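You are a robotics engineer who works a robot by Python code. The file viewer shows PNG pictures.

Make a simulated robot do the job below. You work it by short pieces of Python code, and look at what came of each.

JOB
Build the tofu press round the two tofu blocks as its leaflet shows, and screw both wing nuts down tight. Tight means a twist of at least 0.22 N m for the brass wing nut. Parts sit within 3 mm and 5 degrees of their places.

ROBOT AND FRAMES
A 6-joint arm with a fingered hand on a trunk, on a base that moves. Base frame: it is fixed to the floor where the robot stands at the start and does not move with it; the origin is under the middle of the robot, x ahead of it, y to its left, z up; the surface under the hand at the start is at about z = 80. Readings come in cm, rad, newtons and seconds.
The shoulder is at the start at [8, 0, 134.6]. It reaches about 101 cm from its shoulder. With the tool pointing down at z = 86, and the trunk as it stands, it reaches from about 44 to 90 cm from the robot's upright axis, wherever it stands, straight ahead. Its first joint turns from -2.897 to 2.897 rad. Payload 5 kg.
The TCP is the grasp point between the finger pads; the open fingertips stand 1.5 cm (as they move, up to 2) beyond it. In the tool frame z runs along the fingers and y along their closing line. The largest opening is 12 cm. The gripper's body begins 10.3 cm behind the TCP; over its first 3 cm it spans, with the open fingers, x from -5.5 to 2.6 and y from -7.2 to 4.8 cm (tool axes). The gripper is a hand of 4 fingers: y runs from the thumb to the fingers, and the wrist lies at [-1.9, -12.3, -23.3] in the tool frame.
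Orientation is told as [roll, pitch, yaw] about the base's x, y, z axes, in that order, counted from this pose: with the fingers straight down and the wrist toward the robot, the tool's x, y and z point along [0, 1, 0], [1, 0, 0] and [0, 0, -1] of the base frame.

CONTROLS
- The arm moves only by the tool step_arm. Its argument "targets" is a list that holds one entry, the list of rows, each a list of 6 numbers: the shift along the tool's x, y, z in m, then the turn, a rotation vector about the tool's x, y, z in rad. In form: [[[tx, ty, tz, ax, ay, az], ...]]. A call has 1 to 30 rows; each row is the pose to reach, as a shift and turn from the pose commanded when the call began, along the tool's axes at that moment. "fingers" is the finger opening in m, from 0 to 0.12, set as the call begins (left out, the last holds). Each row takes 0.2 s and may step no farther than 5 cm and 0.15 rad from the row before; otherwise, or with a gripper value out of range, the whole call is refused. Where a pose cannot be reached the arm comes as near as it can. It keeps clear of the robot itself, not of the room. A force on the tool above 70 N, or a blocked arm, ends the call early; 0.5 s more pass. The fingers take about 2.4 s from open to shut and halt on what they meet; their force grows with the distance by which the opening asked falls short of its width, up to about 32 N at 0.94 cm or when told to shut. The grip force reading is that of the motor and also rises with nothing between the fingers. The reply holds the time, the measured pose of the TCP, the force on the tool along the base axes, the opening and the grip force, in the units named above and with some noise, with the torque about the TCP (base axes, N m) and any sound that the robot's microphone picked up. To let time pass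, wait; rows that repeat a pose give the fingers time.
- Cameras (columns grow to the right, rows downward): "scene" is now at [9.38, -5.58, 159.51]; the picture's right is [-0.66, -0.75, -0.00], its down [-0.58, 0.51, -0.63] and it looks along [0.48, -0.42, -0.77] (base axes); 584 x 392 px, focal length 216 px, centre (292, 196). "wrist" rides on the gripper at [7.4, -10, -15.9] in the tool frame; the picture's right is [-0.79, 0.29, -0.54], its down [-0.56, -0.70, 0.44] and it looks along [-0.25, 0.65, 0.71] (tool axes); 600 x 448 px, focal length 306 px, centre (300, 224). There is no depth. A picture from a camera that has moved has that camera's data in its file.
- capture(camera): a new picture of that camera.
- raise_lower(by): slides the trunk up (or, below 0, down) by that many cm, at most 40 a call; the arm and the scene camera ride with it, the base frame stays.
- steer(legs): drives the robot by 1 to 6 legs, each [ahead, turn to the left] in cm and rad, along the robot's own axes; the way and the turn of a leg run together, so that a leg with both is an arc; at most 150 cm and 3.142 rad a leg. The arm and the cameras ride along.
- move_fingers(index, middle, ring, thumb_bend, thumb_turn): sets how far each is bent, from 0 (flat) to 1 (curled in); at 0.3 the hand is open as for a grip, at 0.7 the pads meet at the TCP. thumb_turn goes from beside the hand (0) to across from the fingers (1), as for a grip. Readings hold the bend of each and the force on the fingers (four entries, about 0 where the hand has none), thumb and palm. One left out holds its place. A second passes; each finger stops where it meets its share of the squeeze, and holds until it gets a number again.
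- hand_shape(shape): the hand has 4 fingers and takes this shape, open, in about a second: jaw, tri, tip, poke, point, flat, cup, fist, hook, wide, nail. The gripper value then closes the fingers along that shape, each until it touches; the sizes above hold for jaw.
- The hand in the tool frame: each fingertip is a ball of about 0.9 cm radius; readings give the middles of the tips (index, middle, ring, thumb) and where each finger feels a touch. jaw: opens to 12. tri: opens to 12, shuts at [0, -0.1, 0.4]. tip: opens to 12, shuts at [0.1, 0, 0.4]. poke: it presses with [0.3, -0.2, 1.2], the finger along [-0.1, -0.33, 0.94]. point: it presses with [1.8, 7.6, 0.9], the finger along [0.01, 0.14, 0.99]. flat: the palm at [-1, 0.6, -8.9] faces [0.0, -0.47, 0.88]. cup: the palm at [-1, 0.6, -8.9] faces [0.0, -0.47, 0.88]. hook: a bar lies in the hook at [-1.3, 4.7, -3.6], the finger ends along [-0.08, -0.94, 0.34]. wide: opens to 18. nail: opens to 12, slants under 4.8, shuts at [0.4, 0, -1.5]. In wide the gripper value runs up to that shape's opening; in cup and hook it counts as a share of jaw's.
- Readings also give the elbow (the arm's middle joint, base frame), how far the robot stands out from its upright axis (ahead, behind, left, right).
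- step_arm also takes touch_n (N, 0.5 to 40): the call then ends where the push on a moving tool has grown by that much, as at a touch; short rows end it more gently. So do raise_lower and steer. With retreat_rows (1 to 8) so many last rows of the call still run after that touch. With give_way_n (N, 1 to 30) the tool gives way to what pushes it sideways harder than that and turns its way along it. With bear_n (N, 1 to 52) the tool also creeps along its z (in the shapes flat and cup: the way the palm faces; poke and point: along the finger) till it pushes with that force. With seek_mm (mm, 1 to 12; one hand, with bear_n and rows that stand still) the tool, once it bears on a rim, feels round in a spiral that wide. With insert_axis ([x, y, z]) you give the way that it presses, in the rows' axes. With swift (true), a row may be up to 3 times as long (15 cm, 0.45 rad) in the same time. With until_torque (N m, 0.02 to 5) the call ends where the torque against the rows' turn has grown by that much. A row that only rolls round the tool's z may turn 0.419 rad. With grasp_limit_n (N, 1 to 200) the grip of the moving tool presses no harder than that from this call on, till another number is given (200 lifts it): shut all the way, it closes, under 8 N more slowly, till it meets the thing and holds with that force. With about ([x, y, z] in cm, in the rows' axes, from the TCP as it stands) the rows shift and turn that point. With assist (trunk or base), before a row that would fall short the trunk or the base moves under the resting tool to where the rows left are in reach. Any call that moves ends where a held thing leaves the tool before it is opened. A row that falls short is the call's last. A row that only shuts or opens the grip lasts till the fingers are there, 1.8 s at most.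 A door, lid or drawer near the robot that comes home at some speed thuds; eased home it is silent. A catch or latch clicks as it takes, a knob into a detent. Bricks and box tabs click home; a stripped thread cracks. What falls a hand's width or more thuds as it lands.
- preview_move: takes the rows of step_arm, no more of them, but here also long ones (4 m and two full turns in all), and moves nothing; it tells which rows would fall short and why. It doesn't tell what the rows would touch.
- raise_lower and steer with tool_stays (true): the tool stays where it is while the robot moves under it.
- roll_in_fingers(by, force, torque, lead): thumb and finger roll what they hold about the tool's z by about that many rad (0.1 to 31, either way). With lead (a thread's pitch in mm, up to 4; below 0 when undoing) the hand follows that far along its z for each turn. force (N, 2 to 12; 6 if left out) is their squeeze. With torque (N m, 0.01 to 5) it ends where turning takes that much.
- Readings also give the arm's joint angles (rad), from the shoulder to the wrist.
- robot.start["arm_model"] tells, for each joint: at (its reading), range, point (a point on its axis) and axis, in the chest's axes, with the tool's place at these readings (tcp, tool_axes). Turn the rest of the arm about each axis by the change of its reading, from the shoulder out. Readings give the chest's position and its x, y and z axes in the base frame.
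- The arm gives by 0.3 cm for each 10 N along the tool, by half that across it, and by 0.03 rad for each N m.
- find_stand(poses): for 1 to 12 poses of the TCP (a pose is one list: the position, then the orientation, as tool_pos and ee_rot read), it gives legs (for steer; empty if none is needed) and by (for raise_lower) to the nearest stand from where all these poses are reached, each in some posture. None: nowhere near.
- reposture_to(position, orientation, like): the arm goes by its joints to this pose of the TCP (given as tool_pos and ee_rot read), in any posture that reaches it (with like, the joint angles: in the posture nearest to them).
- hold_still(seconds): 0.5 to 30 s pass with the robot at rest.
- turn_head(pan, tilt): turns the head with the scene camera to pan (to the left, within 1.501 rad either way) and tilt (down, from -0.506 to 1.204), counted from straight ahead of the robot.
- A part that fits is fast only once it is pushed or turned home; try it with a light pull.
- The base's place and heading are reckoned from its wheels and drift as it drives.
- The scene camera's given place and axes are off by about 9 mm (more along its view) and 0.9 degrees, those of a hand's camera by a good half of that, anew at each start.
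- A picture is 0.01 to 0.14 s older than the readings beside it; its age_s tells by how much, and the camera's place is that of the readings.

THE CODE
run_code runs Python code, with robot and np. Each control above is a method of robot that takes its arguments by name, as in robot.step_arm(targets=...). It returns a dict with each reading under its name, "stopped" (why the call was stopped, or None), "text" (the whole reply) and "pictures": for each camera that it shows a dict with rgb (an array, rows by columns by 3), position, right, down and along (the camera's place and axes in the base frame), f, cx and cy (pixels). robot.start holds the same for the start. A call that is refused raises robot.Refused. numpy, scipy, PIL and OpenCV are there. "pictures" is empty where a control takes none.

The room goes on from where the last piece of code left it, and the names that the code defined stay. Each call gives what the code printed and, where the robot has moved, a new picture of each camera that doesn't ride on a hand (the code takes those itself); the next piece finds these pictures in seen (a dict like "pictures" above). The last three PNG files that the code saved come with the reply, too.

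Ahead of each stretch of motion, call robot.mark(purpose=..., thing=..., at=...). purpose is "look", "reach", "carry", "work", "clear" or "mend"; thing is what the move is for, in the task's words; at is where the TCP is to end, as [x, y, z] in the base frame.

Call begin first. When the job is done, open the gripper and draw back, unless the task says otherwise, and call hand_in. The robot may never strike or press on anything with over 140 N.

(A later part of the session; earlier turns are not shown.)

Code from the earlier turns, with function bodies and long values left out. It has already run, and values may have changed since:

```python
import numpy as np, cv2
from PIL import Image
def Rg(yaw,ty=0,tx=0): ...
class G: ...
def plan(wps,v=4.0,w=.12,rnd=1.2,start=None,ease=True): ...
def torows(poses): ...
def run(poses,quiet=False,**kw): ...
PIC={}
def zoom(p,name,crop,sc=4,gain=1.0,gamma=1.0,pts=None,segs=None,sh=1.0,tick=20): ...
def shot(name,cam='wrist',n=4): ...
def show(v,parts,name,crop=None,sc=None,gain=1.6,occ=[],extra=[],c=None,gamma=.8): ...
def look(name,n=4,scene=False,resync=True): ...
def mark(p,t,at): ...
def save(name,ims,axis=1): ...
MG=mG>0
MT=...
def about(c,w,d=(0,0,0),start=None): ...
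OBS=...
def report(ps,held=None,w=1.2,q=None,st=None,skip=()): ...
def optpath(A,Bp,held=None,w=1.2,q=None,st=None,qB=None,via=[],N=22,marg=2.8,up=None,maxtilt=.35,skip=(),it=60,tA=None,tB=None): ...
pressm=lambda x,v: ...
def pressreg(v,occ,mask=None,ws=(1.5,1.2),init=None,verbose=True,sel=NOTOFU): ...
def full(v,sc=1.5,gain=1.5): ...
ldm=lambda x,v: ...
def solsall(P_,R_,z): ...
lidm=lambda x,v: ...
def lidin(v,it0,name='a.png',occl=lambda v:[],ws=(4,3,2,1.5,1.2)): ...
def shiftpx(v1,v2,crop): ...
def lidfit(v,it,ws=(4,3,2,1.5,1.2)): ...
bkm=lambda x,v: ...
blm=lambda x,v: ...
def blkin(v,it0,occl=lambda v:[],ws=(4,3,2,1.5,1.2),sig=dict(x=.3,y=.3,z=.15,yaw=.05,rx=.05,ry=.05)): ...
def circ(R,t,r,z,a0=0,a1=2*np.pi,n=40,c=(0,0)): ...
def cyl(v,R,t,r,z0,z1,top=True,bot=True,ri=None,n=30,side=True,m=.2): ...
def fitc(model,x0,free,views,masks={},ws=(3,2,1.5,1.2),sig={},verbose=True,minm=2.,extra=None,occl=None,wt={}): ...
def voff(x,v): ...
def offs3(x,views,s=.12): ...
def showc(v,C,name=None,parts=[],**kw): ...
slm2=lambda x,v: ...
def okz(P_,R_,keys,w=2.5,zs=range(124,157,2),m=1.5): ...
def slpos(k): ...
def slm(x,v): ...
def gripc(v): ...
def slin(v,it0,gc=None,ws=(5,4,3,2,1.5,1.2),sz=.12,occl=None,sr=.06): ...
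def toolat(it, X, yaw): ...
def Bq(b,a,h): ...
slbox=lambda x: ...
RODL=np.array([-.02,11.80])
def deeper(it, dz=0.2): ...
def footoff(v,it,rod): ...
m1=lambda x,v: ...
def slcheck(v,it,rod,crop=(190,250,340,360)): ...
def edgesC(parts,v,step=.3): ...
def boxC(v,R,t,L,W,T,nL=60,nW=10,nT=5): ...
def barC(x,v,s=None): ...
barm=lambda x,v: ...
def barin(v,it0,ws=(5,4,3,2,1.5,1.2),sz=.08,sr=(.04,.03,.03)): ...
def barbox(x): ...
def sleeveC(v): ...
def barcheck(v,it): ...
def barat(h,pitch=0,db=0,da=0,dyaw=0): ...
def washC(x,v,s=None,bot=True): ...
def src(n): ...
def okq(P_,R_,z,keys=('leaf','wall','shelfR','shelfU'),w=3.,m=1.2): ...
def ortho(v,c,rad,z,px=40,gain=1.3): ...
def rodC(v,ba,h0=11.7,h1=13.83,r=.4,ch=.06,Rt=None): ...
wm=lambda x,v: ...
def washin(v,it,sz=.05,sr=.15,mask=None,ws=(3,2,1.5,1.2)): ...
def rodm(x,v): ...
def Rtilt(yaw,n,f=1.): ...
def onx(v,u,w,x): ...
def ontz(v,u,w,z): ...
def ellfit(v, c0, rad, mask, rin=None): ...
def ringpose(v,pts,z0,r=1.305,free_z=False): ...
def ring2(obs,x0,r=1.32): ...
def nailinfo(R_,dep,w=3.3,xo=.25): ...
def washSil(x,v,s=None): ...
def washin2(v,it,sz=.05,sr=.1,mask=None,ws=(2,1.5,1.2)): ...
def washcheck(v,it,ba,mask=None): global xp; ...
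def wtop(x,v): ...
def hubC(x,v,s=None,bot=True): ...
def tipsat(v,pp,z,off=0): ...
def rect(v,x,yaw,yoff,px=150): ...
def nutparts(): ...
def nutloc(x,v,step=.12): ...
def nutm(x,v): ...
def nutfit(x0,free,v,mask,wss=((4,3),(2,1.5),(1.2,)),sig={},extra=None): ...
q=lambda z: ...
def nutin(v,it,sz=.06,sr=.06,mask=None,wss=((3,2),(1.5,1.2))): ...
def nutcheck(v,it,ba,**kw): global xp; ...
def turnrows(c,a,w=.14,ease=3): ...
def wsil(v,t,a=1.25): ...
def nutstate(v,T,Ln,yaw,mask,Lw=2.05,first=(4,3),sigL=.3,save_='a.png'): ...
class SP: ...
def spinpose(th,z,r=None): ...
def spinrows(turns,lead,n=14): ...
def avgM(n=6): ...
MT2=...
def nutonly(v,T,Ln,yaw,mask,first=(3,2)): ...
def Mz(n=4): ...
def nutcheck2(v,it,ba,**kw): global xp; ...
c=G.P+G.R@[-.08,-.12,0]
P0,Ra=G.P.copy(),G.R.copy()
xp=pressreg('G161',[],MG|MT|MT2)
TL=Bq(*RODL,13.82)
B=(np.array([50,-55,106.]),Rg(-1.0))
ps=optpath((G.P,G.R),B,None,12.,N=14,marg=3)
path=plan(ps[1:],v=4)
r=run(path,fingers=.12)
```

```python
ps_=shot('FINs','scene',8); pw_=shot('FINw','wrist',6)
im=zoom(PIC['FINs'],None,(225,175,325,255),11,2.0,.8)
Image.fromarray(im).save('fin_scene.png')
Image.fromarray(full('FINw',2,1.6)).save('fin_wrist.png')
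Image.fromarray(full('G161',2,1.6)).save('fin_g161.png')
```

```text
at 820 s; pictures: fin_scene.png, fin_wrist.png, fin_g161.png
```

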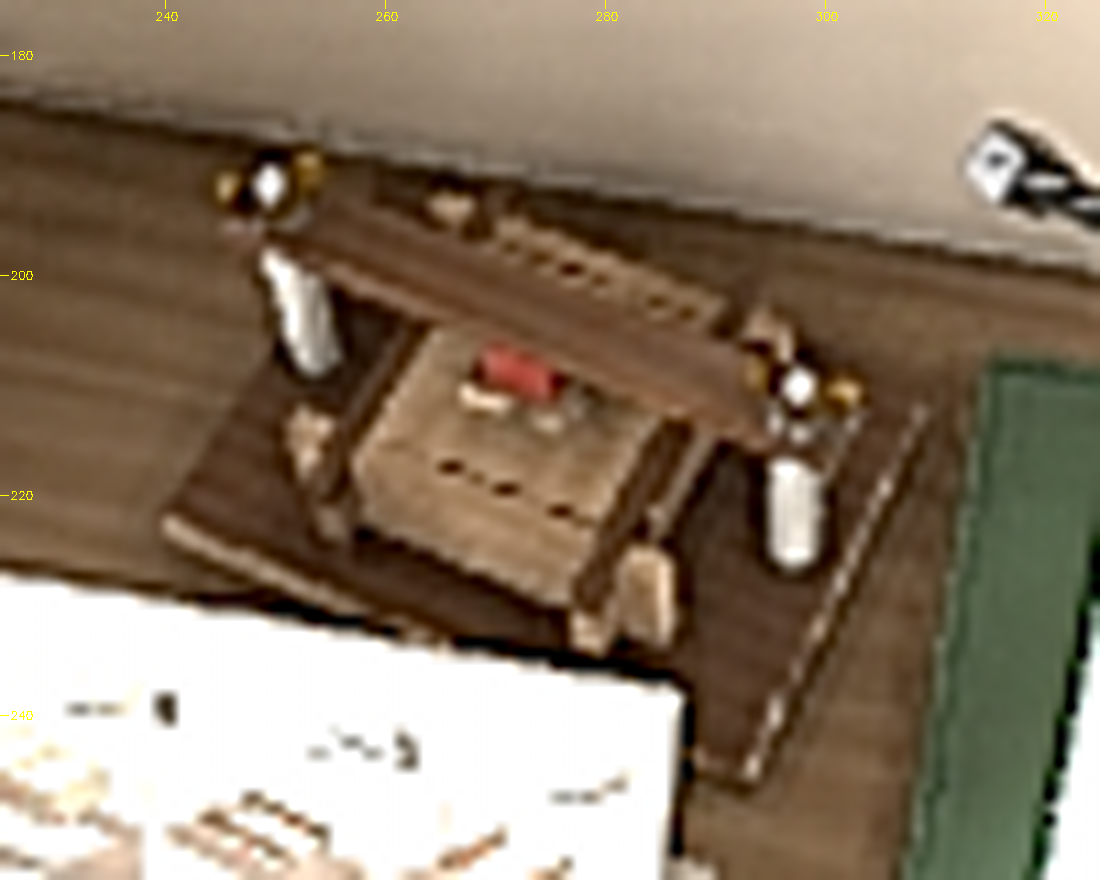

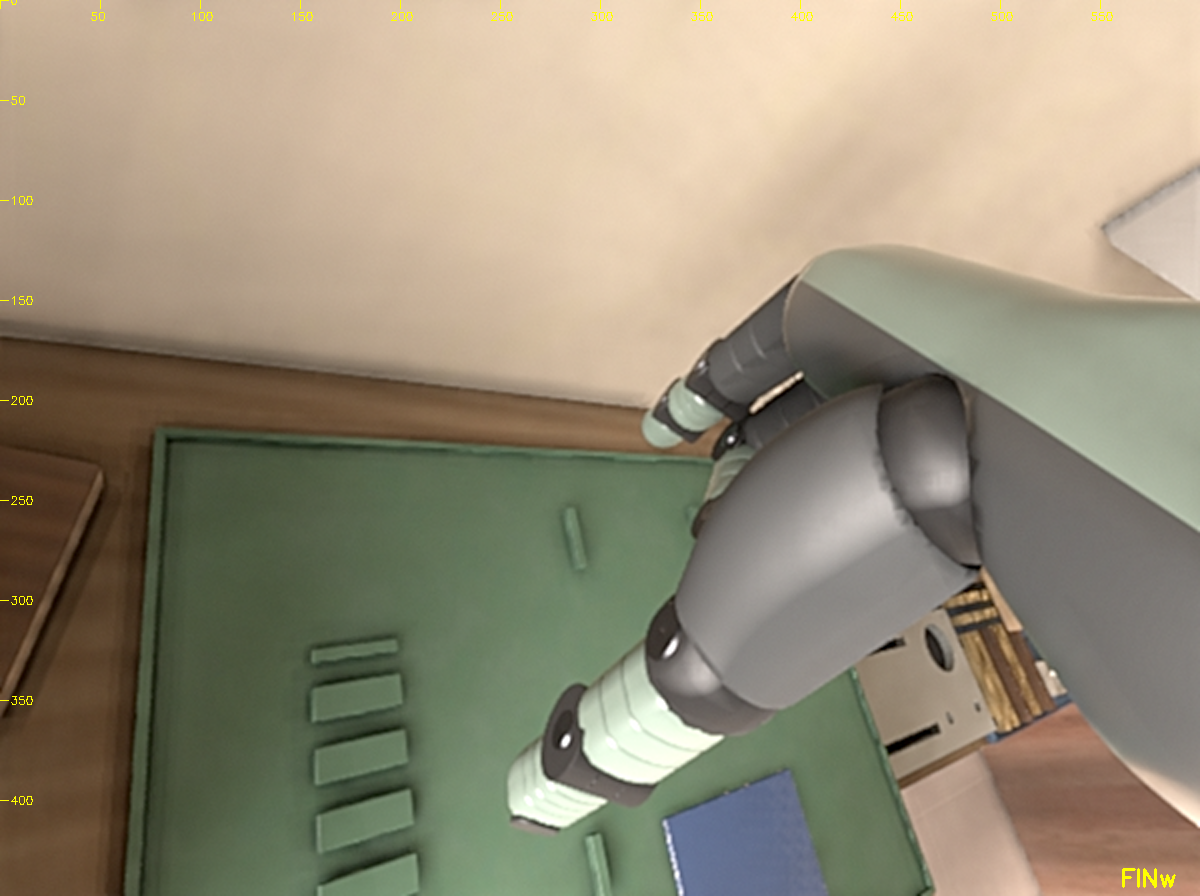

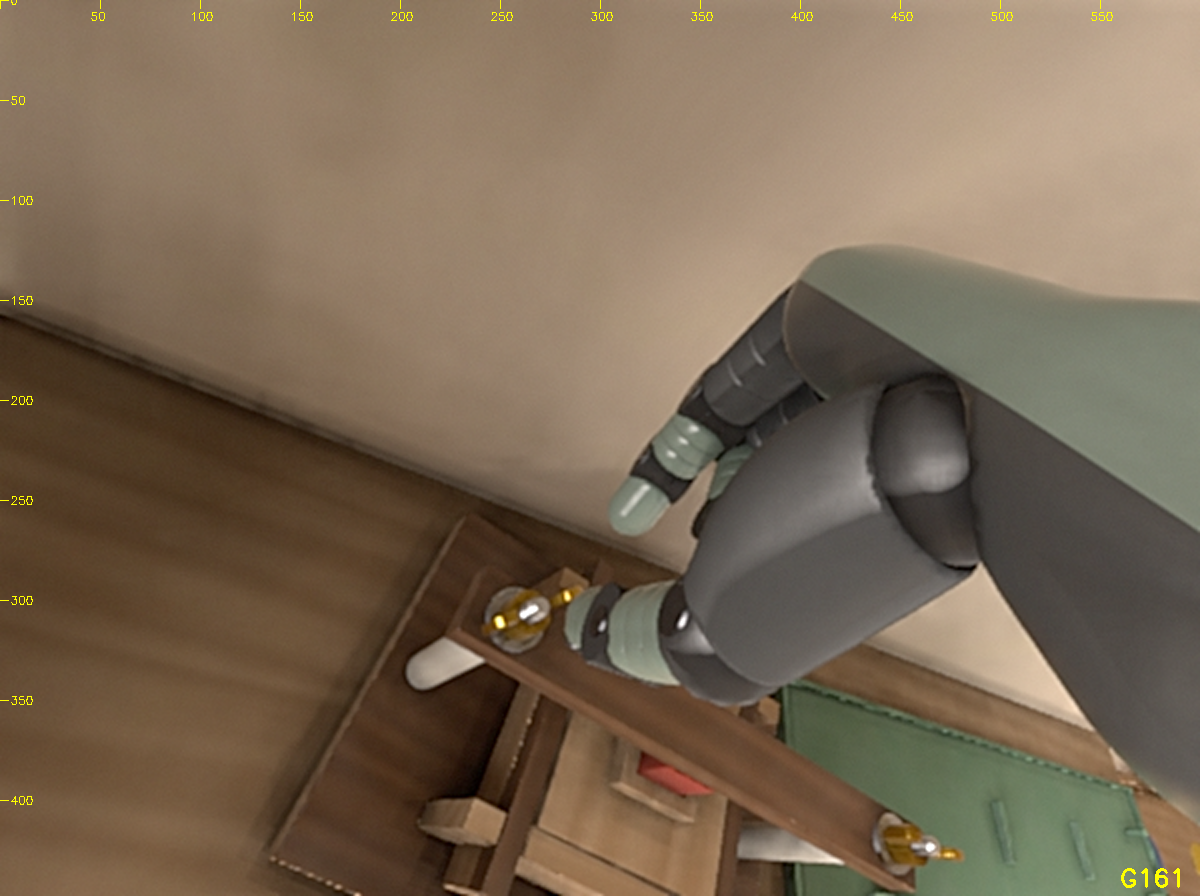

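Request:
hand_in()

```text
Handed in.
```

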